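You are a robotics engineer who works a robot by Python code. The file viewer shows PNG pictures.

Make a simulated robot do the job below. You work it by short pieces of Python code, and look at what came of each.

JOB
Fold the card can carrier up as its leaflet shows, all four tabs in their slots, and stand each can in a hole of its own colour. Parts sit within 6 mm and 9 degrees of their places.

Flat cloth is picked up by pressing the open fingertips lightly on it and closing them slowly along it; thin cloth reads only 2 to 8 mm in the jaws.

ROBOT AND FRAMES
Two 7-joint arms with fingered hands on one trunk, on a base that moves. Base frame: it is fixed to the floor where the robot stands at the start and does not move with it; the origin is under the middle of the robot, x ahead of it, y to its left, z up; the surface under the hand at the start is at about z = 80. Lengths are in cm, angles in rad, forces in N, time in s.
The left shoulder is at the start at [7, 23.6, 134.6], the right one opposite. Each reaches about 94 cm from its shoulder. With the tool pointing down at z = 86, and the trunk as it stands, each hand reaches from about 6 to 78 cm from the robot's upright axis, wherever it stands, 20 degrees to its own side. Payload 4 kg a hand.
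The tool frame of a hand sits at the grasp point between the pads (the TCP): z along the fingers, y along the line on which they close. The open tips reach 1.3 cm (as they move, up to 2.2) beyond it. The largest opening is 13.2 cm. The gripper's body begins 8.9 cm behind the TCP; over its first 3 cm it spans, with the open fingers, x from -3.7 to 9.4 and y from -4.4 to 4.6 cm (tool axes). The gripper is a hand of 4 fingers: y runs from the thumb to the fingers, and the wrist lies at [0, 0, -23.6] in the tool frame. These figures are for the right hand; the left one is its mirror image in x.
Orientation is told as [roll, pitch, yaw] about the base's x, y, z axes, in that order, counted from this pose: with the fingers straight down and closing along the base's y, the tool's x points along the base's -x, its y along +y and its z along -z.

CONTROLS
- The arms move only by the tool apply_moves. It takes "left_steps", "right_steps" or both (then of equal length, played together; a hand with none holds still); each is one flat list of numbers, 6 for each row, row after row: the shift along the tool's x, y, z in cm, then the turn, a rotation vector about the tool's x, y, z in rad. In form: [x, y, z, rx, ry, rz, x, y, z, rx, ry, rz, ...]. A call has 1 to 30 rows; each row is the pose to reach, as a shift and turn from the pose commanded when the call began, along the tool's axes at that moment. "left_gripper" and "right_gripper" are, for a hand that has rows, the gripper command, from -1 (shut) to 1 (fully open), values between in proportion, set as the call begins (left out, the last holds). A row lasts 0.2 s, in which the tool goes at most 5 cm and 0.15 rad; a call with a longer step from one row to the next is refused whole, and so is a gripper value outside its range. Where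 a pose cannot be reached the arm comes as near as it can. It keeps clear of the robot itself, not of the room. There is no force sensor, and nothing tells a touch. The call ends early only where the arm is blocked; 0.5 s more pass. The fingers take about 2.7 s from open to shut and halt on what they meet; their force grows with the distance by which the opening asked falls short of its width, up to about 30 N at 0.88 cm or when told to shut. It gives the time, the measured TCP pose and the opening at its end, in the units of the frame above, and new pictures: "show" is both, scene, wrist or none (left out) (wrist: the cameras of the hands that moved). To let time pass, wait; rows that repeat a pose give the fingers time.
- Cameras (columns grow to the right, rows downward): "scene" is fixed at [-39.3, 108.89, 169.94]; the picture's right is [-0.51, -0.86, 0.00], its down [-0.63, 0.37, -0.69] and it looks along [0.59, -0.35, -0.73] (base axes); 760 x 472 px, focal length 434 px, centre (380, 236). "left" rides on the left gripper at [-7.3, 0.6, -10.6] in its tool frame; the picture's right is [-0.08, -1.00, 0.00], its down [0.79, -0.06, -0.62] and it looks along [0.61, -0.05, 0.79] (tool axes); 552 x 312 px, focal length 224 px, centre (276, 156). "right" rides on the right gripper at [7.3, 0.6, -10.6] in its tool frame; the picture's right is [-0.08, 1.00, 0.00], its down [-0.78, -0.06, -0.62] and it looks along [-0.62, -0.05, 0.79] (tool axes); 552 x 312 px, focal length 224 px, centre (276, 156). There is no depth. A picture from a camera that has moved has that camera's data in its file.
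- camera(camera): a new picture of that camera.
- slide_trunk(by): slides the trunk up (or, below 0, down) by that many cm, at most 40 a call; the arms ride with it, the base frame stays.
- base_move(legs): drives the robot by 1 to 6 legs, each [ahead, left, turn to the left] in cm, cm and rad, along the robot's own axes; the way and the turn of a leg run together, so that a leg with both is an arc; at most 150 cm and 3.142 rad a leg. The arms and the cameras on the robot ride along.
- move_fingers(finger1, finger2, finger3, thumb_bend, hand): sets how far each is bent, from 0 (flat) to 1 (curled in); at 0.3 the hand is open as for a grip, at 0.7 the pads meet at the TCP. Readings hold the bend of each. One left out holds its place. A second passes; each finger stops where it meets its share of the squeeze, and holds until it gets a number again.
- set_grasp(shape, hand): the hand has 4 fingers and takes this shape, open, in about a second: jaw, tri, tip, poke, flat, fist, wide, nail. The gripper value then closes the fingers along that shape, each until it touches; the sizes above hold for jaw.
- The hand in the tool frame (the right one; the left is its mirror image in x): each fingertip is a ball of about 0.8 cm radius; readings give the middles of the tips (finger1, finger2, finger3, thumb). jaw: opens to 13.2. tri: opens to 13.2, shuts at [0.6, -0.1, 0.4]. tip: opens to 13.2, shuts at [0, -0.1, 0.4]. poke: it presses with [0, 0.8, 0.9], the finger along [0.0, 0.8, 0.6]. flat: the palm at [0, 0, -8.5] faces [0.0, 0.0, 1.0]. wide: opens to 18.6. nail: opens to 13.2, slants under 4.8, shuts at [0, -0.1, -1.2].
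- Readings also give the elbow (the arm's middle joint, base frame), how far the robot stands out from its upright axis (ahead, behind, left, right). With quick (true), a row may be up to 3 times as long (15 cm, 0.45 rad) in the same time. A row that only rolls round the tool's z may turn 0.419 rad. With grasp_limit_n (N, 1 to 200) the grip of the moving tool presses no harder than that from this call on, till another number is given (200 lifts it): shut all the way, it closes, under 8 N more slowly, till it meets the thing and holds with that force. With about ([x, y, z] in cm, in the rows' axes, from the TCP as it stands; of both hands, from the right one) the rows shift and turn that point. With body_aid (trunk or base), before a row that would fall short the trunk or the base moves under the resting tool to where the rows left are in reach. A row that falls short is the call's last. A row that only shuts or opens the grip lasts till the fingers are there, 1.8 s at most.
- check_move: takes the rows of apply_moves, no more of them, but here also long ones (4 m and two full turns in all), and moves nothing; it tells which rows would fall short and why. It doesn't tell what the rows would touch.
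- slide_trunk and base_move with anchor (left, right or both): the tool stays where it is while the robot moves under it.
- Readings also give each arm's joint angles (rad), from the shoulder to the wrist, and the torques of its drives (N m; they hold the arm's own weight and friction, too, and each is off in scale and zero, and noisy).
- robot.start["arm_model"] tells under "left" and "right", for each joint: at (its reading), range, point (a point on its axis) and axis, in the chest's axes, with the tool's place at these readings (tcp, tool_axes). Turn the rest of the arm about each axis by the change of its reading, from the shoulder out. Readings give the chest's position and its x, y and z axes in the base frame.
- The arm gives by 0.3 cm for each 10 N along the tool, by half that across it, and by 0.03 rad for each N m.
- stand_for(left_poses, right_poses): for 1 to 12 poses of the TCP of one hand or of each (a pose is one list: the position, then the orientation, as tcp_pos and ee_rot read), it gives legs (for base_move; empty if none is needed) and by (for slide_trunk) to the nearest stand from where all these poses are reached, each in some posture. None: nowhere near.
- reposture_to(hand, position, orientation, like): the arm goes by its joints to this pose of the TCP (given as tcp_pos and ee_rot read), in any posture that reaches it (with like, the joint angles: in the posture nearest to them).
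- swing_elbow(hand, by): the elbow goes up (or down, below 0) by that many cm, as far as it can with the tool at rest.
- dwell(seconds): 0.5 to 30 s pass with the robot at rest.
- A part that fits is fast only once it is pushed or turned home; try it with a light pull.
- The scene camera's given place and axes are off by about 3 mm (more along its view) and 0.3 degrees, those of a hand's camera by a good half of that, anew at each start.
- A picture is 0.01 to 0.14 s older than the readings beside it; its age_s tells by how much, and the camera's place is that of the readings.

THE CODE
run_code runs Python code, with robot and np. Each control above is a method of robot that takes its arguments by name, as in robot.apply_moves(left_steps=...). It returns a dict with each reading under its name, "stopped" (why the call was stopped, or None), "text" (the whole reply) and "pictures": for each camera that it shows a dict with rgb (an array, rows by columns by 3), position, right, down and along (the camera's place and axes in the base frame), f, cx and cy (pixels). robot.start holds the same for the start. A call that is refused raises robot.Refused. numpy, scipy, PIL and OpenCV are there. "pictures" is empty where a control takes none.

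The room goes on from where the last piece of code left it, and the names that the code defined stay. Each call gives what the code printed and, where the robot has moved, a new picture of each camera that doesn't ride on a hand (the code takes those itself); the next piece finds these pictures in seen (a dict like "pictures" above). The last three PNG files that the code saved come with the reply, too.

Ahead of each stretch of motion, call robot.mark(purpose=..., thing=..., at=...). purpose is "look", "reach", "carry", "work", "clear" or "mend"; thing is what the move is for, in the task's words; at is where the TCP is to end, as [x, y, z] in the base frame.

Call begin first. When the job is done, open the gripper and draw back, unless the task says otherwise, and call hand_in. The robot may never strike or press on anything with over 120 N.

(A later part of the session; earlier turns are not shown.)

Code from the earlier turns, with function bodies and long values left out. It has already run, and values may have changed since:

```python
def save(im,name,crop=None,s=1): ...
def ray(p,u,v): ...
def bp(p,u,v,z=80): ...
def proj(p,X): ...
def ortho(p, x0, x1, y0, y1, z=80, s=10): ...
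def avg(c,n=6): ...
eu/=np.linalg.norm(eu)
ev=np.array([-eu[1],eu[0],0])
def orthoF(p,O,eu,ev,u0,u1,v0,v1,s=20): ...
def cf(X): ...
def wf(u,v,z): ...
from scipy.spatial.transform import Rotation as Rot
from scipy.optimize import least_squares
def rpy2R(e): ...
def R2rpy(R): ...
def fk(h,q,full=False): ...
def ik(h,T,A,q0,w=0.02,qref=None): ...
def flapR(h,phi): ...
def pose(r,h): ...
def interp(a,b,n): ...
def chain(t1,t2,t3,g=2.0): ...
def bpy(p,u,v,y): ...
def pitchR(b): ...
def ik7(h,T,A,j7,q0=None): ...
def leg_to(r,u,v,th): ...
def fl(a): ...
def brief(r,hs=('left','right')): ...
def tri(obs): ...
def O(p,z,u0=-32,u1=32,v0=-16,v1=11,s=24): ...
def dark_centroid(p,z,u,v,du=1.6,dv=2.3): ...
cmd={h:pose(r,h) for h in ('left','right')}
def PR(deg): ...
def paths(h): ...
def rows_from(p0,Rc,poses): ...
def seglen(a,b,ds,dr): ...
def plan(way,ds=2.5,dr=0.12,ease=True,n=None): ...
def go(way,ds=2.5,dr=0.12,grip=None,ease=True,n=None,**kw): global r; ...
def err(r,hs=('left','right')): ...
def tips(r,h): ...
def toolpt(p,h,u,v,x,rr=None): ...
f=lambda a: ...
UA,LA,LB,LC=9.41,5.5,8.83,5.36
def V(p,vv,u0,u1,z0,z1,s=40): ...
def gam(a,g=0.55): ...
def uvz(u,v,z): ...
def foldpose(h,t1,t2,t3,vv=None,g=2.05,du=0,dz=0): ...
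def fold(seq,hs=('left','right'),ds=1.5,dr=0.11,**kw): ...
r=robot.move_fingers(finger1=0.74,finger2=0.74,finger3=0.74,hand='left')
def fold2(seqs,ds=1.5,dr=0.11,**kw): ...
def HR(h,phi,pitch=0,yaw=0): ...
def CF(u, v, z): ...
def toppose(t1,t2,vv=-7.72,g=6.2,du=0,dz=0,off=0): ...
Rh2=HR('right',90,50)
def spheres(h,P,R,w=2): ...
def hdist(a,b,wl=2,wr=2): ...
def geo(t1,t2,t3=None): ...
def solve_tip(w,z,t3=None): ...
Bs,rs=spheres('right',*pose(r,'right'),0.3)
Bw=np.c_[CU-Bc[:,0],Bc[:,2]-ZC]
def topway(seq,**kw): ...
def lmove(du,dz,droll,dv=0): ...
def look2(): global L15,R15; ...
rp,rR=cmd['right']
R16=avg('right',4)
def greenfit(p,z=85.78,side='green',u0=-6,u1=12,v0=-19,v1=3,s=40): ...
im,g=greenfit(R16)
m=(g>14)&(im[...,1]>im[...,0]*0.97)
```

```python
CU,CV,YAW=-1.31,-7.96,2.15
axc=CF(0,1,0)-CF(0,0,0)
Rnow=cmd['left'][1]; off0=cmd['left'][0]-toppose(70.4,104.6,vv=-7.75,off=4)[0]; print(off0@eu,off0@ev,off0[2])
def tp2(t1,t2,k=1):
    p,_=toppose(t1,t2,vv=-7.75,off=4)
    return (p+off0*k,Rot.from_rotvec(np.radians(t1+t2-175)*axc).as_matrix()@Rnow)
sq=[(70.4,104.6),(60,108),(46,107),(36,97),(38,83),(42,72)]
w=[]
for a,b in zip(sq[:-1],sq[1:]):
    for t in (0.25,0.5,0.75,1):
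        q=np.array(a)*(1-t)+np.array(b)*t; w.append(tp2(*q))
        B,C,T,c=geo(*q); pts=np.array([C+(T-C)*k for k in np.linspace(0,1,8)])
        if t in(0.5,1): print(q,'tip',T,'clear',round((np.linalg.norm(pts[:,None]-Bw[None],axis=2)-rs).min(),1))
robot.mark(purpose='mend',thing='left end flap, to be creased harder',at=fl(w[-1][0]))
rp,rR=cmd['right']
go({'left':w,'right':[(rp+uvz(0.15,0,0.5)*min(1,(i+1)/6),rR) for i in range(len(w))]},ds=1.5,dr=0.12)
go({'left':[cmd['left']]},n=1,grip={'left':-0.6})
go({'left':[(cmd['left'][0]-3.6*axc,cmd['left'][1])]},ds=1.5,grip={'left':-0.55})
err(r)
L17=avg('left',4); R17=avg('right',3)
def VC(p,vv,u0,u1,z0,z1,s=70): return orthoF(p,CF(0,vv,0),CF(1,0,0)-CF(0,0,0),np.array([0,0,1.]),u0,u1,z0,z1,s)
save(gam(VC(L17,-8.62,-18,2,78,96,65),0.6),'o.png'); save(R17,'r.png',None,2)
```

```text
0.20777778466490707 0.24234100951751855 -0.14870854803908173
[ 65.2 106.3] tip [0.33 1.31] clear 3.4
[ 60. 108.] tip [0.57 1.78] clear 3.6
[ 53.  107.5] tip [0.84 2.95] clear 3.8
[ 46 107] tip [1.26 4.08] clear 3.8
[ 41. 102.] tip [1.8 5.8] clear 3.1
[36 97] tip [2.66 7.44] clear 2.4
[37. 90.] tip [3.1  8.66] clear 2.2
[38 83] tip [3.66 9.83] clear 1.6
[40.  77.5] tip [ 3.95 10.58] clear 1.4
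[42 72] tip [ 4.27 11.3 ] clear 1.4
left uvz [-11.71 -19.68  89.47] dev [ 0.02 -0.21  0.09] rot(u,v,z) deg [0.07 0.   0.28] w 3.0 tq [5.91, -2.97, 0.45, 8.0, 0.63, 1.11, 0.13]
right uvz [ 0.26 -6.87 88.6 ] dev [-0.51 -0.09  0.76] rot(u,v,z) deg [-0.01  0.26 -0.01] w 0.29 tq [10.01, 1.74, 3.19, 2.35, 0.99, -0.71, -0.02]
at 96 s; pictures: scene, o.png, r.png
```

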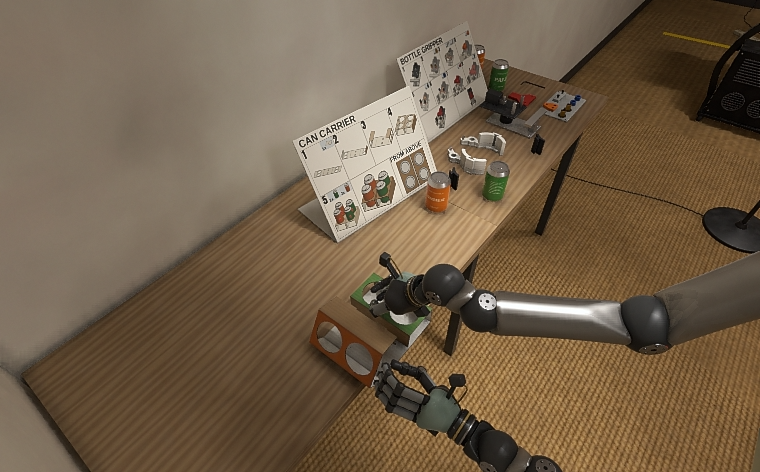

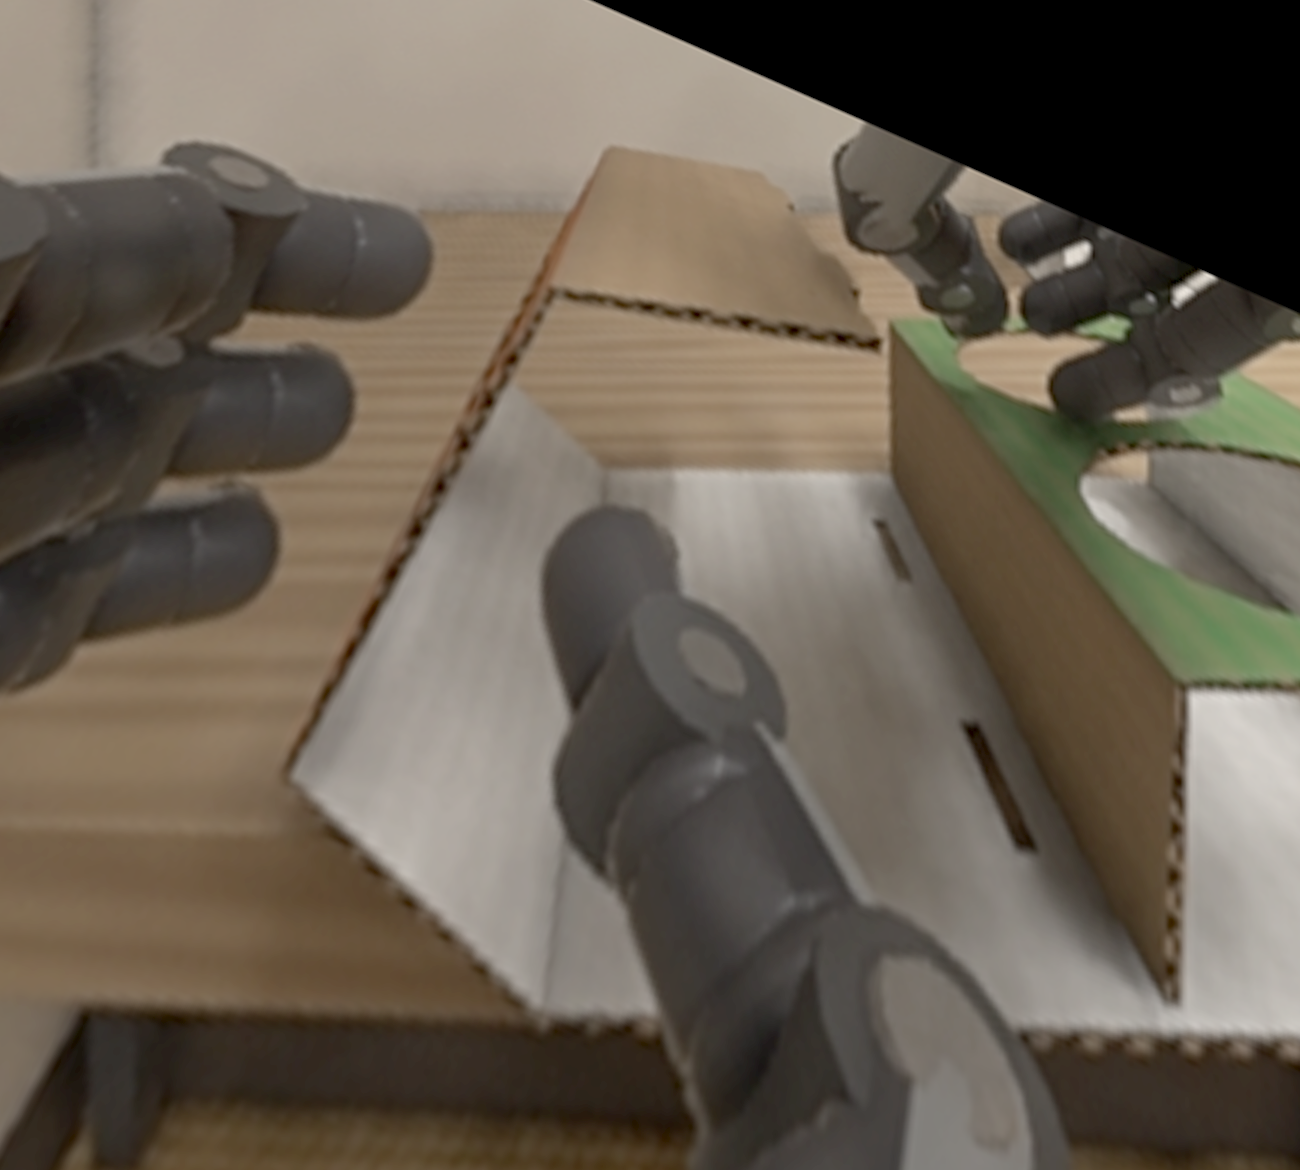

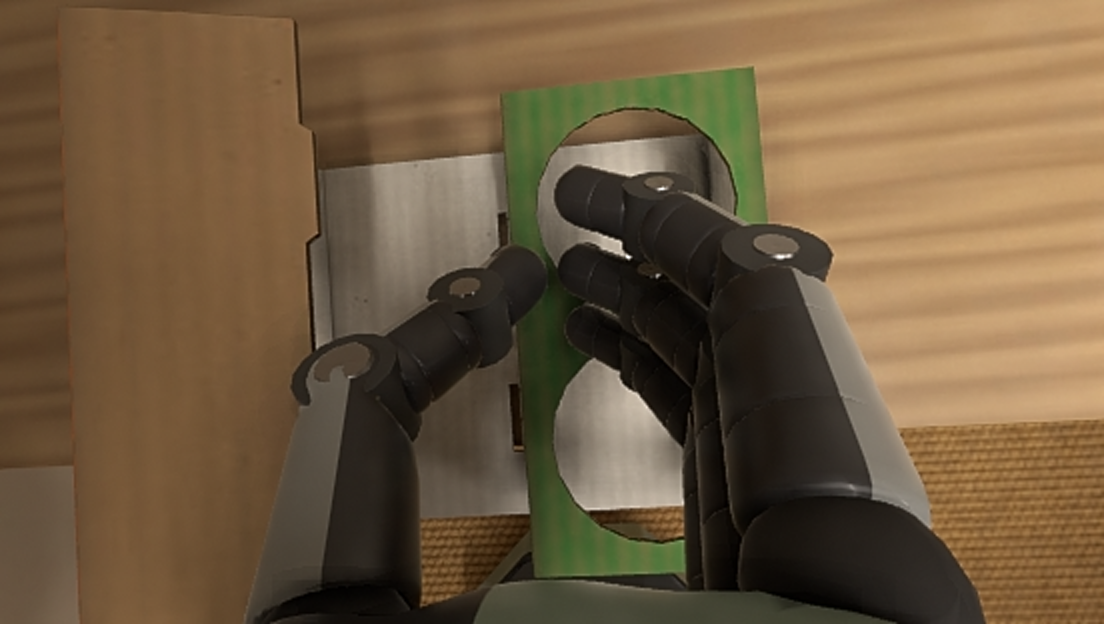

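```python
def fitgreen(p):
    im,g=greenfit(p); m=(g>14)&(im[...,1]>im[...,0]*0.97)
    L_=[];R_=[]
    for v in np.arange(-0.3,-3,-0.25):
        xs=np.where(m[int((3-v)*40)])[0]; L_.append(xs.min()/40-6);R_.append(xs.max()/40-6)
    T=[(u,3-np.where(m[:,int((u+6)*40)])[0].min()/40) for u in np.arange(0,7,0.25)]
    a=np.polyfit(*np.array(T).T,1); yaw=np.arctan(a[0]); um=(np.mean(L_)+np.mean(R_))/2
    vt=np.polyval(a,um); um_t=um-(vt+1.55)*np.sin(yaw)
    return um_t-5.03*np.cos(yaw)+8.62*np.sin(yaw), vt-5.03*np.sin(yaw)-8.62*np.cos(yaw), np.degrees(yaw), np.mean(R_)-np.mean(L_)
print(fitgreen(R16),fitgreen(R17))
CU,CV,YAW=fitgreen(R17)[:3]
rp,rR=cmd['right']
tip=CF(6.5,0,85.78+0.8); Ph3=tip-Rh2@np.array([-2.3,0.9,0.5]); print(cf(Ph3),cf(rp))
robot.mark(purpose='mend',thing='green top, held farther out',at=fl(Ph3))
go({'right':[(rp+uvz(-0.4,0,0.7),rR),(rp+uvz(-0.1,0,1.6),rR),(Ph3+uvz(-0.3,0,1.0),rR),(Ph3+uvz(0,0,0.2),rR),(Ph3+uvz(0,0,-0.9),rR)]},ds=1.0)
err(r); print(tips(r,'right'))
L17=avg('left',4); R17=avg('right',4); print(fitgreen(R17))
CU,CV,YAW=fitgreen(R17)[:3]
save(gam(VC(L17,-8.62,-18,2,78,96,65),0.6),'o.png'); save(gam(O(R17,85.78,-6,12,-19,3,45),0.8),'o2.png')
```

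```text
(np.float64(-1.3402262438450827), np.float64(-7.966662958721295), np.float64(2.3178496429030226), np.float64(8.931818181818182)) (np.float64(-1.513875339605373), np.float64(-8.120251832694168), np.float64(0.989327961914095), np.float64(8.925))
[ 4.09 -6.57 88.44] [ 0.77 -6.78 87.84]
left uvz [-11.66 -19.68  89.56] dev [ 0.08 -0.21  0.18] rot(u,v,z) deg [0.09 0.18 0.22] w 3.0 tq [6.0, -3.08, 0.71, 8.02, 0.49, 0.98, 0.15]
right uvz [ 4.26 -6.55 88.45] dev [0.18 0.02 0.91] rot(u,v,z) deg [ 0.11 -0.13 -0.11] w 0.37 tq [6.93, -2.92, 0.0, 0.98, -0.7, -1.28, 0.22]
[[ 5.25 -4.44 89.54]
 [ 5.13 -6.25 88.11]
 [ 5.1  -8.07 86.71]
 [ 3.11 -6.36 88.28]]
Traceback (most recent call last):
  File "code54", line 18, in <module>
    L17=avg('left',4); R17=avg('right',4); print(fitgreen(R17))
                                                 ~~~~~~~~^^^^^
  File "code54", line 7, in fitgreen
    T=[(u,3-np.where(m[:,int((u+6)*40)])[0].min()/40) for u in np.arange(0,7,0.25)]
            ~~~~~~~~~~~~~~~~~~~~~~~~~~~~~~~~~~~^^
ValueError: zero-size array to reduction operation minimum which has no identity
at 98 s; pictures: scene
```

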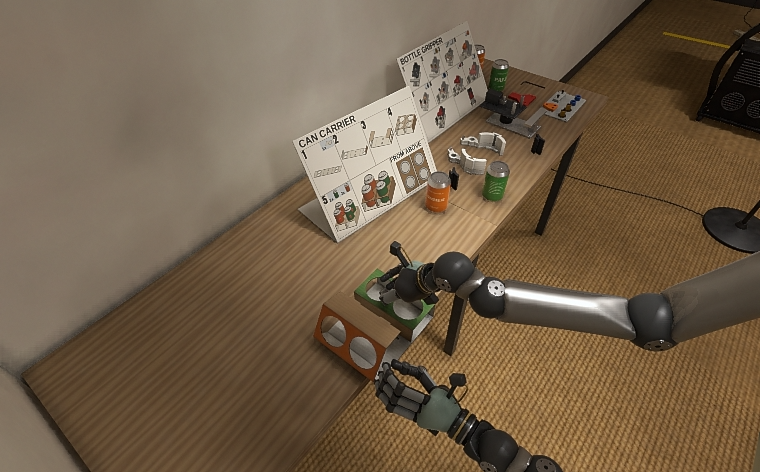

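```python
save(gam(VC(L17,-8.62,-18,2,78,96,65),0.6),'o.png'); save(gam(O(R17,85.78,-6,12,-19,3,45),0.8),'o2.png')
```

```text
at 98 s; pictures: o.png, o2.png
```

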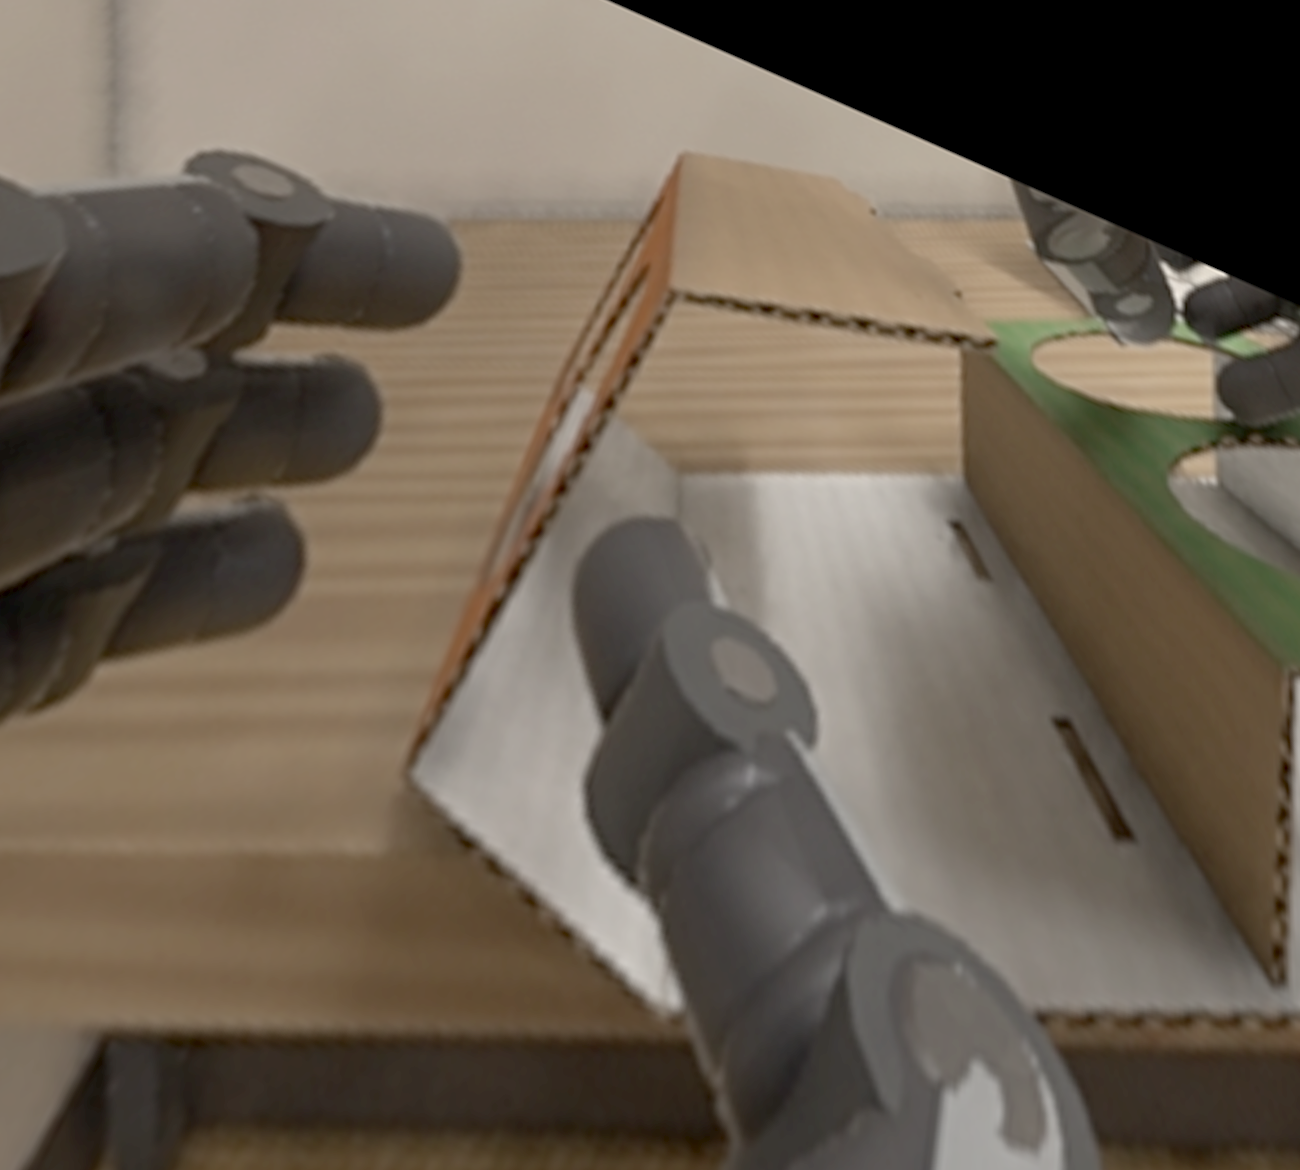

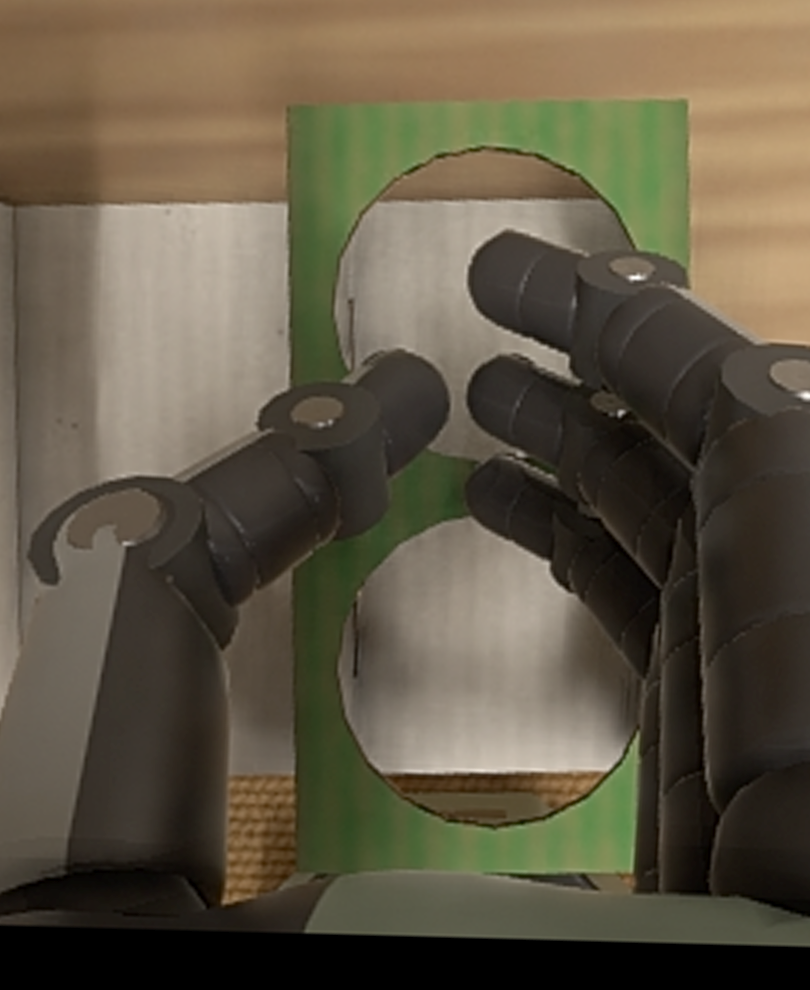

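```python
CU,CV,YAW=0.02,-7.93,0.7
rp,rR=cmd['right']
tip=CF(6.9,0,85.78+0.8); Ph3=tip-Rh2@np.array([-2.3,0.9,0.5]); print(cf(Ph3),cf(rp))
robot.mark(purpose='mend',thing='green top, held farther out',at=fl(Ph3))
go({'right':[(rp+uvz(0.1,0,1.3),rR),(rp+uvz(0.1,0,2.1),rR),(Ph3+uvz(0,0,1.2),rR),(Ph3+uvz(0,0,0.3),rR),(Ph3+uvz(0,0,-1.0),rR)]},ds=0.8)
err(r); print(tips(r,'right'))
L17=avg('left',4); R17=avg('right',4)
save(gam(VC(L17,-8.62,-18,2,78,96,65),0.6),'o.png'); save(gam(O(R17,85.78,-6,12,-19,3,45),0.8),'o2.png')
```

```text
[ 6.02 -6.41 88.44] [ 4.09 -6.57 87.54]
left uvz [-11.65 -19.7   89.56] dev [ 0.08 -0.22  0.18] rot(u,v,z) deg [0.09 0.18 0.22] w 3.0 tq [6.18, -3.13, 0.47, 8.09, 0.5, 0.98, 0.16]
right uvz [ 6.29 -6.45 88.54] dev [ 0.27 -0.05  1.1 ] rot(u,v,z) deg [ 0.11 -0.13 -0.17] w 0.44 tq [6.54, -2.18, -0.78, 0.87, -0.64, -1.31, 0.24]
[[ 7.27 -4.35 89.63]
 [ 7.15 -6.16 88.2 ]
 [ 7.11 -8.02 86.83]
 [ 5.13 -6.27 88.37]]
at 101 s; pictures: scene, o.png, o2.png
```

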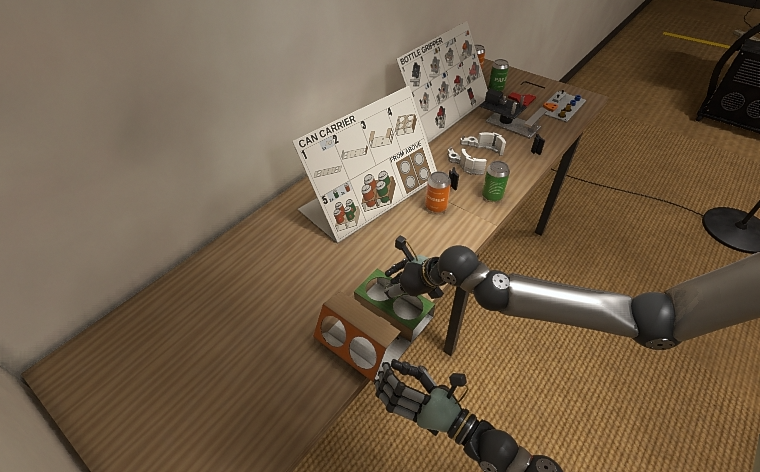

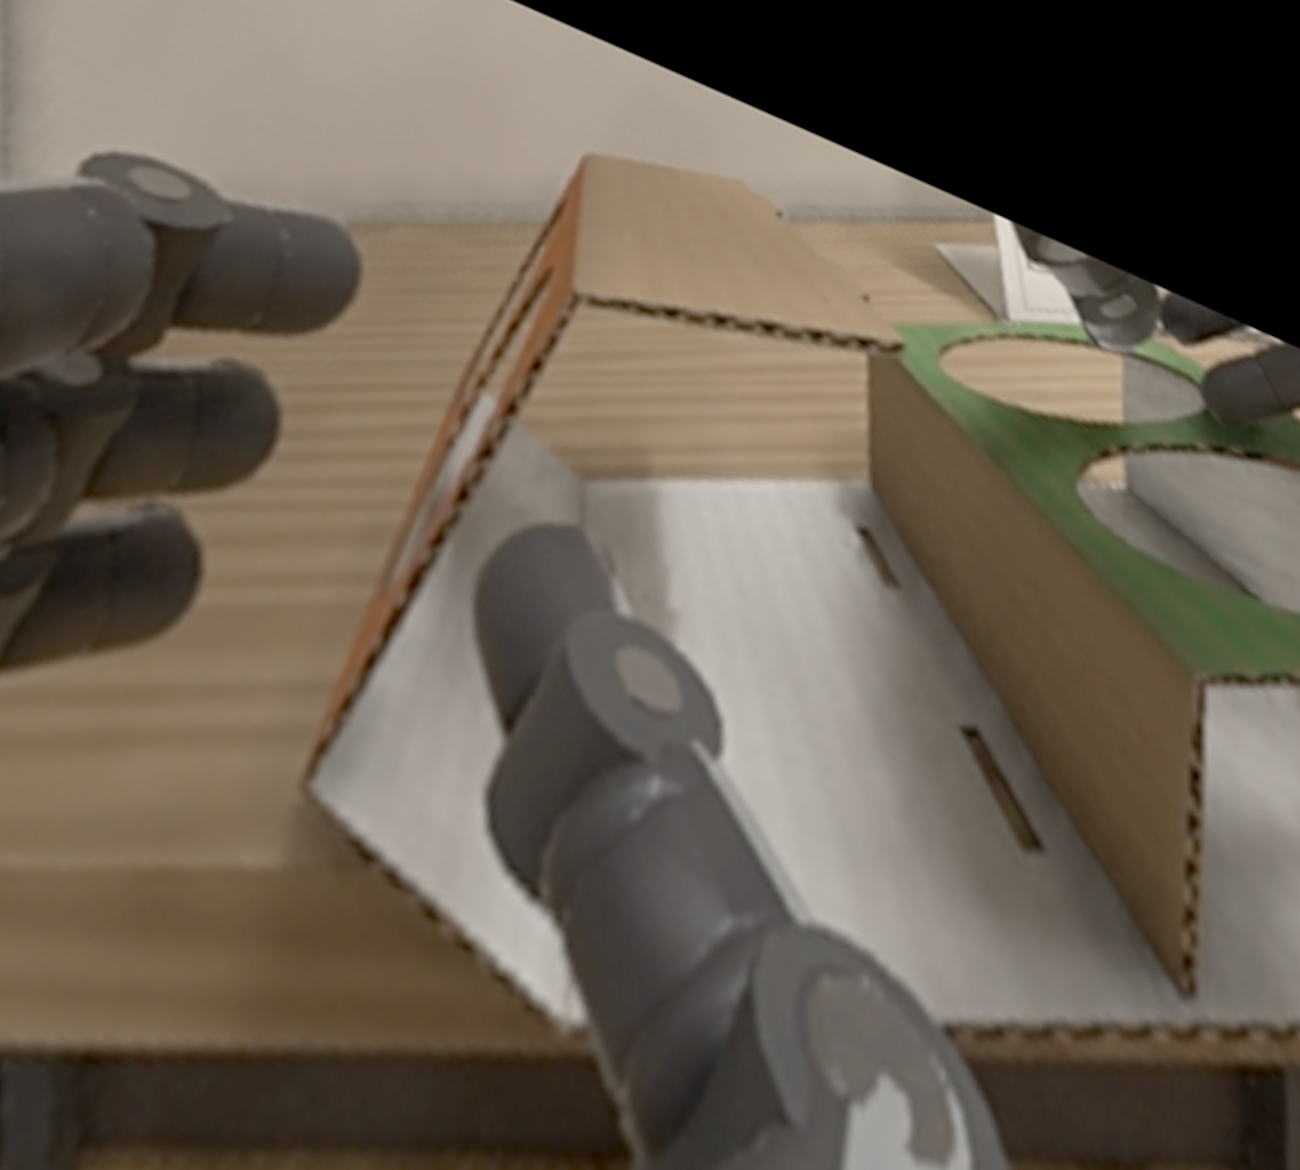

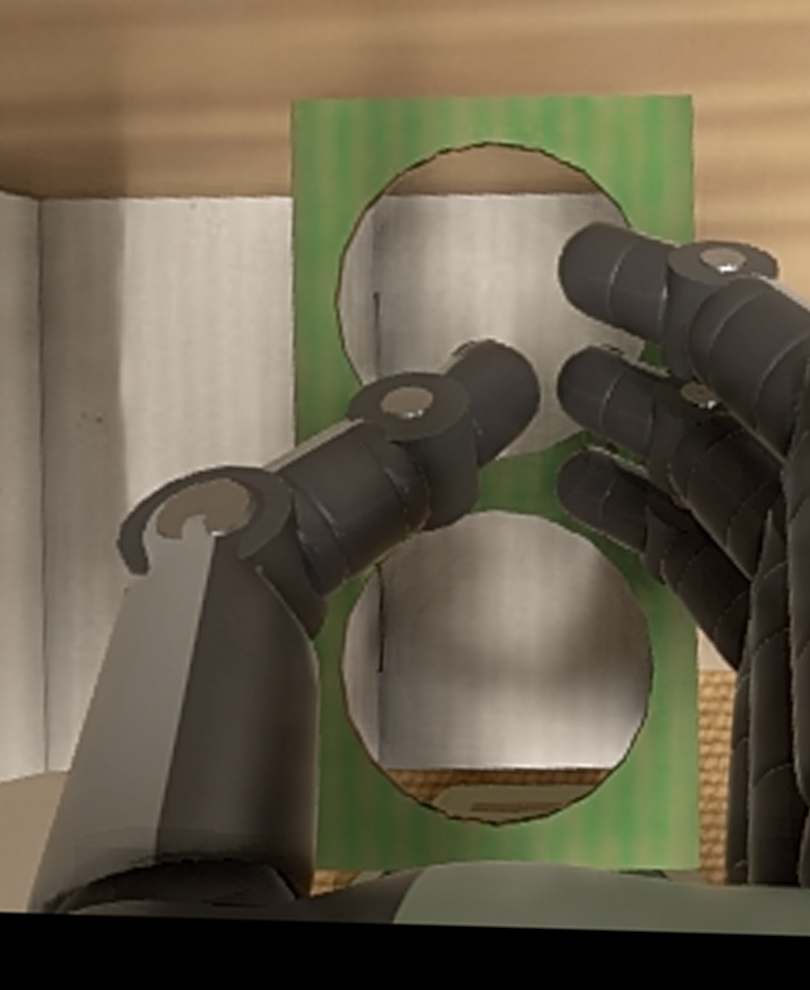

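```python
HW=8.62
def cpts(x):
    cu,cv,yaw,z0,t1,t2,t3=x; a=np.radians(yaw)
    def W(u,v,z): return wf(cu+u*np.cos(a)-v*np.sin(a),cv+u*np.sin(a)+v*np.cos(a),z0+z)
    T,c,B,C=chain(t1,t2,t3,5.36)
    return dict(An=W(-UA,-HW,0),Af=W(-UA,HW,0.14),Bn=W(-B[0],-HW,B[1]),Cn=W(-C[0],-HW,C[1]),Cf=W(-C[0],HW,C[1]+0.12),Tn=W(-T[0],-HW+0.25,T[1]),
      Gb=W(0.6,-HW+0.25,0.14),Gt=W(0.6,-HW,5.5),Gf=W(0.46,HW-0.25,0.14),s1=W(-0.62,-5.63,0.14),s2=W(-0.62,-2.53,0.14),s3=W(-0.62,2.53,0.14),s4=W(-0.62,5.63,0.14))
def fitV(p,obs,u0,z1,s,x0):
    uv={k:proj(p,CF(u0+a/s,-HW,z1-b/s)) for k,(a,b) in obs.items()}
    def f(x):
        c=cpts(x); return np.r_[np.concatenate([proj(p,c[k])-uv[k] for k in uv]),(x[3]-80.14)*2]
    so=least_squares(f,x0); return so.x,dict(zip(uv,np.round(so.fun[:-1].reshape(-1,2),1).tolist()))
obs=dict(An=(568,1030),Bn=(308,785),Cn=(578,297),Cf=(588,156),Tn=(902,350),Gb=(1186,995),Gt=(1202,680),s1=(1034,851),s2=(968,728),s3=(892,587),s4=(864,528),Gf=(872,484))
x,res=fitV(L17,obs,-18,96,65,[0,-7.9,0.7,80.14,44,74,71]); print(x,res)
```

```text
[ 0.18 -7.57  0.3  79.83 42.27 76.22 71.29] {'An': [-0.7, -1.0], 'Bn': [0.4, 0.0], 'Cn': [-0.6, 0.5], 'Cf': [-0.1, -0.6], 'Tn': [0.6, 0.0], 'Gb': [0.9, 0.5], 'Gt': [-0.3, -0.5], 's1': [-0.3, -0.4], 's2': [-0.2, -0.3], 's3': [0.6, 0.4], 's4': [-0.3, 0.6], 'Gf': [-0.2, 0.9]}
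at 101 s; pictures: none, as the robot has not moved
```

```python
CU,CV,YAW=0.14,-7.75,0.6
cmd['left']=(cmd['left'][0]+uvz(0.05,-0.18,0.13),cmd['left'][1])
G2,VV2=5.3,-8.12
def tp3(t1,t2,off=0,vv=VV2,du=0,dz=0): return toppose(t1,t2,vv=vv,g=G2,off=off,du=du,dz=dz)
robot.mark(purpose='mend',thing='orange top panel',at=fl(tp3(43,75.6)[0]))
go({'left':[tp3(43,75.6,vv=-10.3,dz=-0.05),tp3(43,75.6,dz=-0.05)]},ds=1.0,grip={'left':-0.75})
go({'left':[cmd['left']]},n=1,grip={'left':-1})
err(r); print(r['left_fingertips']); print(tips(r,'left'))
L18=avg('left',4); S18=avg('scene',8)
save(gam(VC(L18,-8.62,-18,2,78,96,65),0.6),'o.png'); save(S18,'s.png',(340,330,420,400),12)
```

```text
left uvz [-10.86 -15.83  88.56] dev [-0.1   0.16  0.02] rot(u,v,z) deg [ 0.25 -0.13  0.05] w 0.02 tq [7.12, -3.86, 0.27, 7.8, 0.48, 1.02, 0.17]
right uvz [ 5.99 -6.41 88.76] dev [-0.03 -0.01  1.32] rot(u,v,z) deg [-0.18 -0.09 -0.01] w 0.3 tq [5.47, -0.46, 0.57, 0.16, -0.28, -1.19, 0.21]
[[-2.28, 0.58, 0.53], [-0.01, 0.58, 0.54], [2.32, 0.69, 0.49], [-0.01, -0.87, 0.29]]
[[-10.29 -15.3   90.84]
 [-11.37 -15.29  88.85]
 [-12.58 -15.35  86.85]
 [-10.09 -15.52  88.16]]
at 104 s; pictures: scene, o.png, s.png
```

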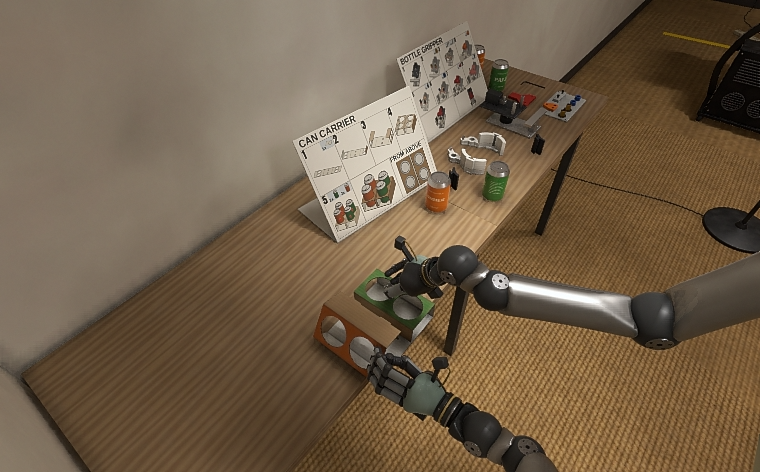

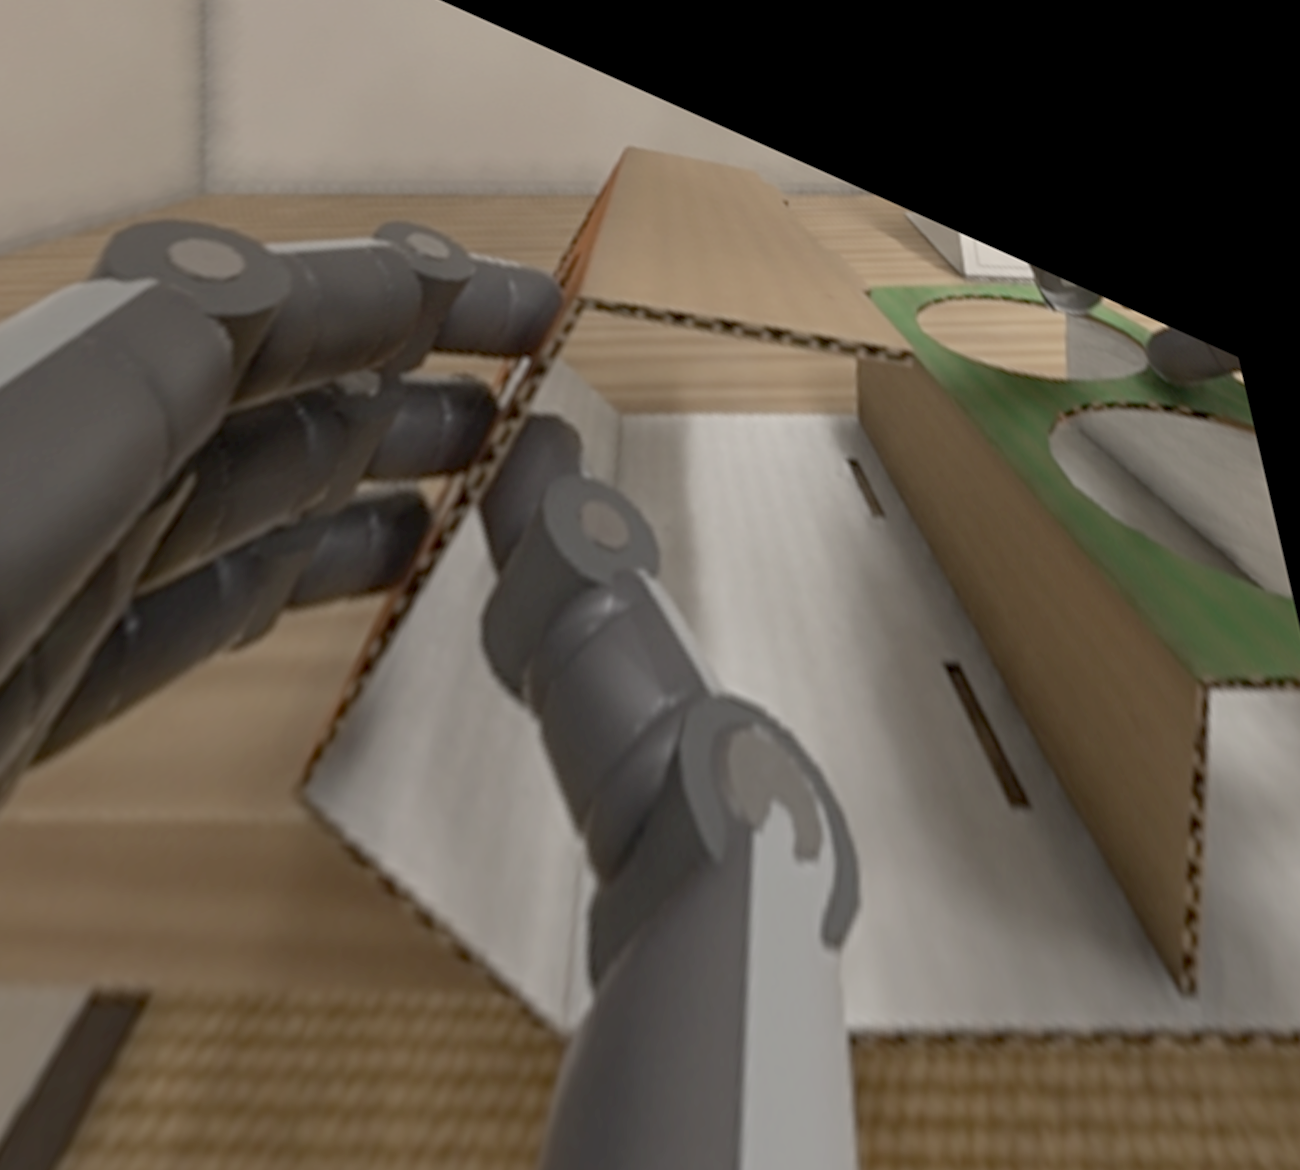

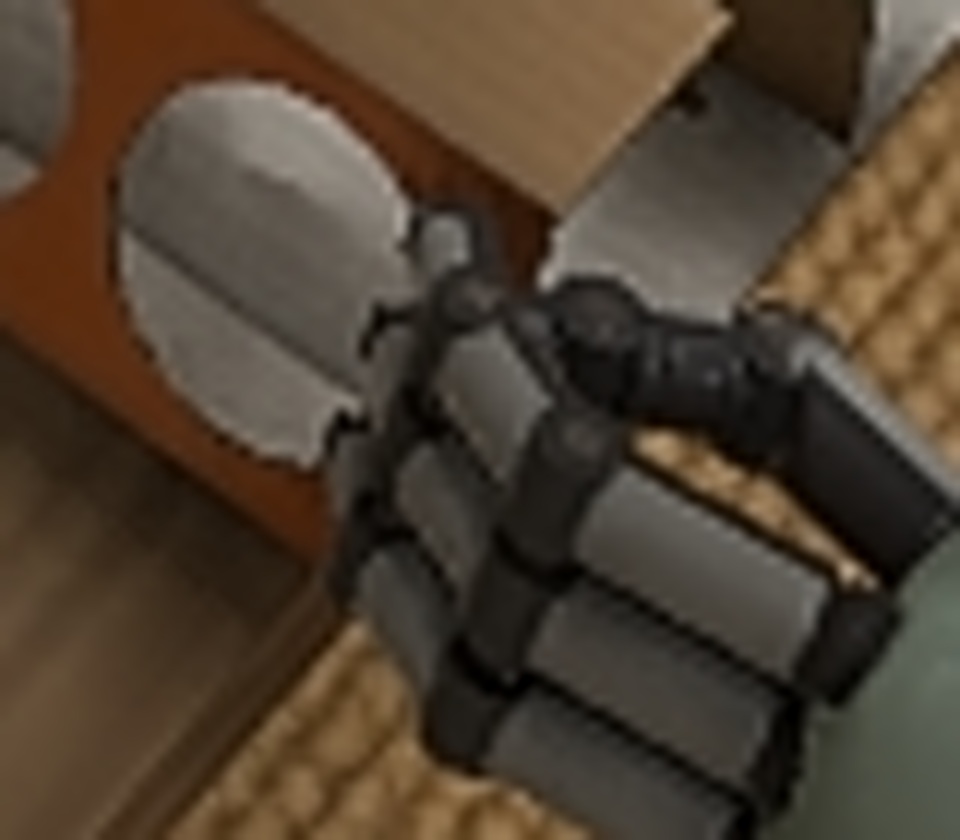

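```python
def way3(seq):
    w=[]
    for a,b in zip(seq[:-1],seq[1:]):
        a=np.array(a,float);b=np.array(b,float);k=max(1,int(np.abs(b-a).max()/4))
        w+=[tp3(*(a+(b-a)*t)) for t in np.arange(1,k+1)/k]
    return w
sq=[(43,75.6,0),(42,92,2),(51,103,3),(62,104,3),(76,89,1),(90,72,-1),(105,55,-2),(111,49,-3)]
for q in sq: print(q,*geo(q[0],q[1],71)[1:3],round(hdist(tp3(*q),pose(r,'right'),0.3,0.3),1))
w=way3(sq); pl=plan({'left':w},1.0,0.1)['left']; print(len(pl))
print(robot.check_move(left_steps=rows_from(*cmd['left'],pl))['text'])
robot.mark(purpose='mend',thing='crease of the left end flap',at=fl(w[-1][0]))
go({'left':w},ds=1.0,dr=0.1)
err(r); print(r['left_fingertips'])
def look3():
    global L19,R19
    L19=avg('left',4); R19=avg('right',3)
    save(gam(VC(L19,-8.62,-12,5,78.5,90.5,85),0.6),'o.png'); save(gam(O(R19,85.78,-8,12,-19,3,40),0.8),'o2.png')
look3()
```

```text
(43, 75.6, 0) [ 9.21 11.5 ] [ 3.63 10.56] 11.3
(42, 92, 2) [ 7.36 10.03] [2.24 7.64] 10.0
(51, 103, 3) [4.93 8.15] [0.94 4.15] 8.6
(62, 104, 3) [3.42 6.99] [0.35 2.25] 7.9
(76, 89, 1) [2.21 7.62] [-0.95  2.94] 6.8
(90, 72, -1) [1.01 8.23] [-2.39  3.72] 5.8
(105, 55, -2) [-0.31  8.33] [-3.87  3.94] 5.0
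(111, 49, -3) [-0.86  8.15] [-4.41  3.76] 4.7
15
every row is in reach
left fingertips at the last pose, as now bent (base frame): [[2.0, 78.7, 88.6], [1.2, 80.6, 87.7], [0.4, 82.6, 86.9], [1.2, 80.1, 86.4]]
left uvz [ -2.77 -15.92  87.15] dev [-0.5  -0.02 -0.03] rot(u,v,z) deg [0.11 0.48 0.55] w 0.02 tq [8.01, -9.63, -3.53, 8.82, -1.42, 1.17, 0.39]
right uvz [ 5.94 -6.41 88.8 ] dev [-0.07 -0.    1.36] rot(u,v,z) deg [ 0.11 -0.13  0.01] w 0.3 tq [5.73, -0.41, 0.75, -0.68, -0.41, -1.32, 0.28]
[[-2.37, 0.57, 0.36], [-0.01, 0.58, 0.54], [2.3, 0.95, 0.62], [0.0, -0.8, 0.32]]
at 108 s; pictures: scene, o.png, o2.png
```

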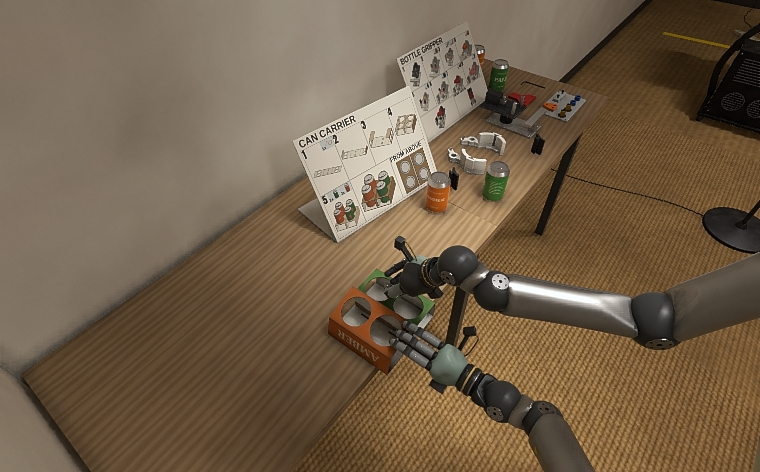

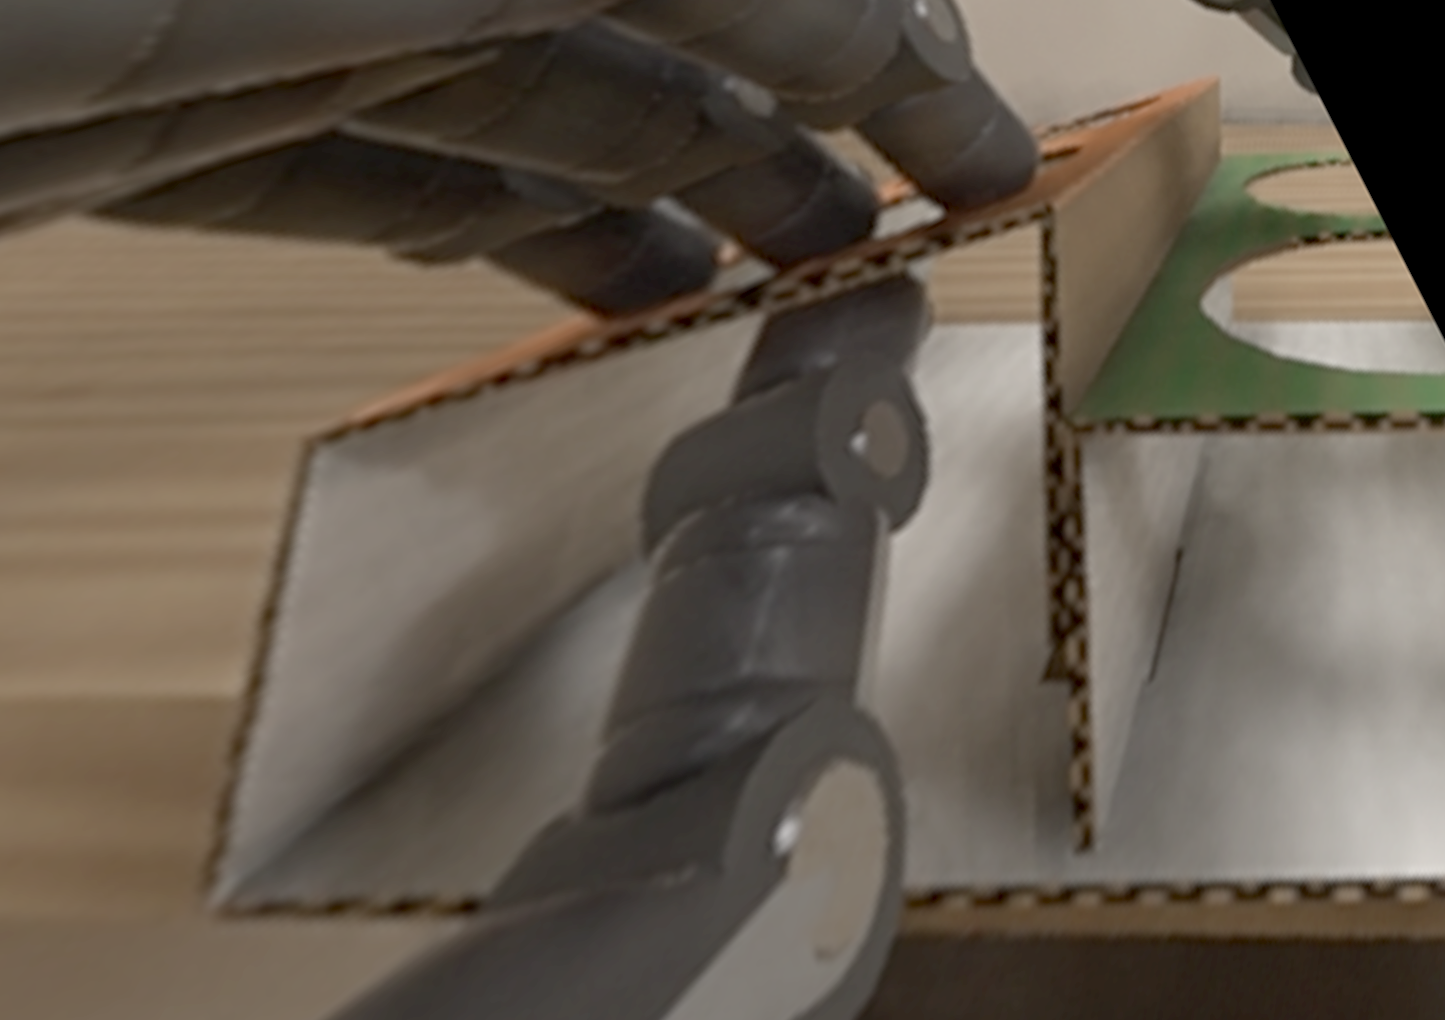

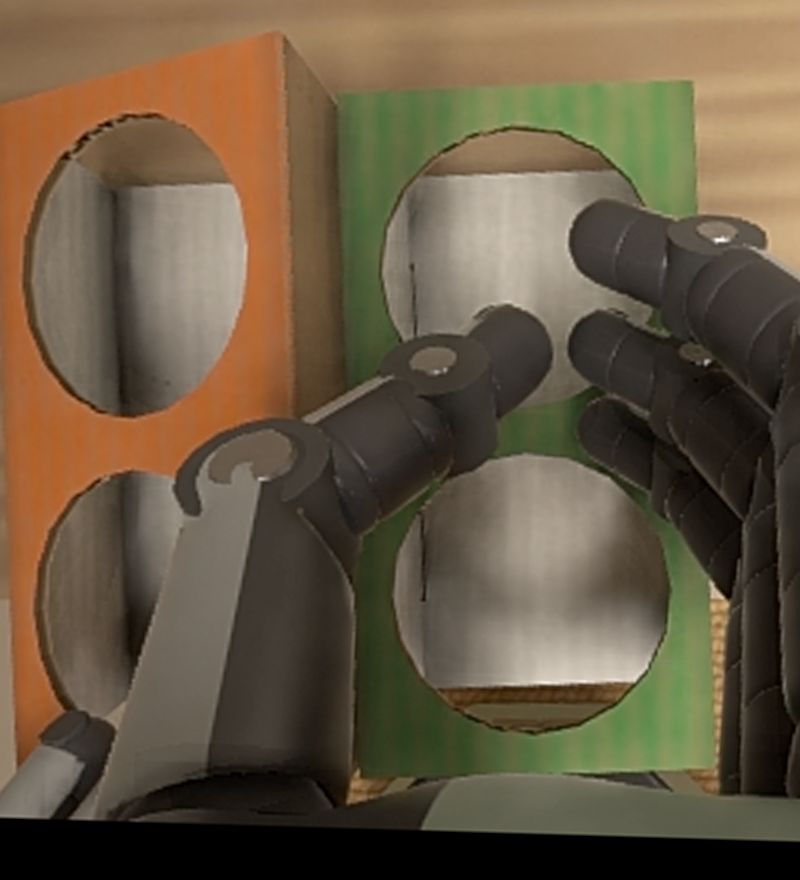

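```python
rp,rR=cmd['right']
def lm2(du,dz,droll,dyaw=0):
    p,R=lmove(du,dz,droll); return (p,Rot.from_euler('z',np.radians(dyaw)).as_matrix()@R)
go({'left':[lm2(0.4,-0.1,-2,-0.5),lm2(1.45,-0.33,-5.5,-1.0)],'right':[(rp+uvz(-0.3,0,-0.35),rR),(rp+uvz(-0.5,0,-0.35),rR)]},n=5,ease=False)
err(r); print(r['left_fingertips'])
look3()
```

```text
left uvz [ -1.49 -15.84  86.75] dev [-0.66  0.06 -0.1 ] rot(u,v,z) deg [0.17 0.77 0.36] w 0.02 tq [8.33, -12.05, -5.65, 8.82, -2.26, 1.55, 0.35]
right uvz [ 5.66 -6.36 88.68] dev [0.14 0.04 1.59] rot(u,v,z) deg [ 0.34 -0.66  0.02] w 0.39 tq [0.53, -2.71, -1.65, -3.26, -1.21, -2.45, 0.48]
[[-2.37, 0.57, 0.36], [-0.03, 0.7, 0.48], [2.29, 0.94, 0.6], [0.04, -0.59, 0.2]]
at 109 s; pictures: scene, o.png, o2.png
```

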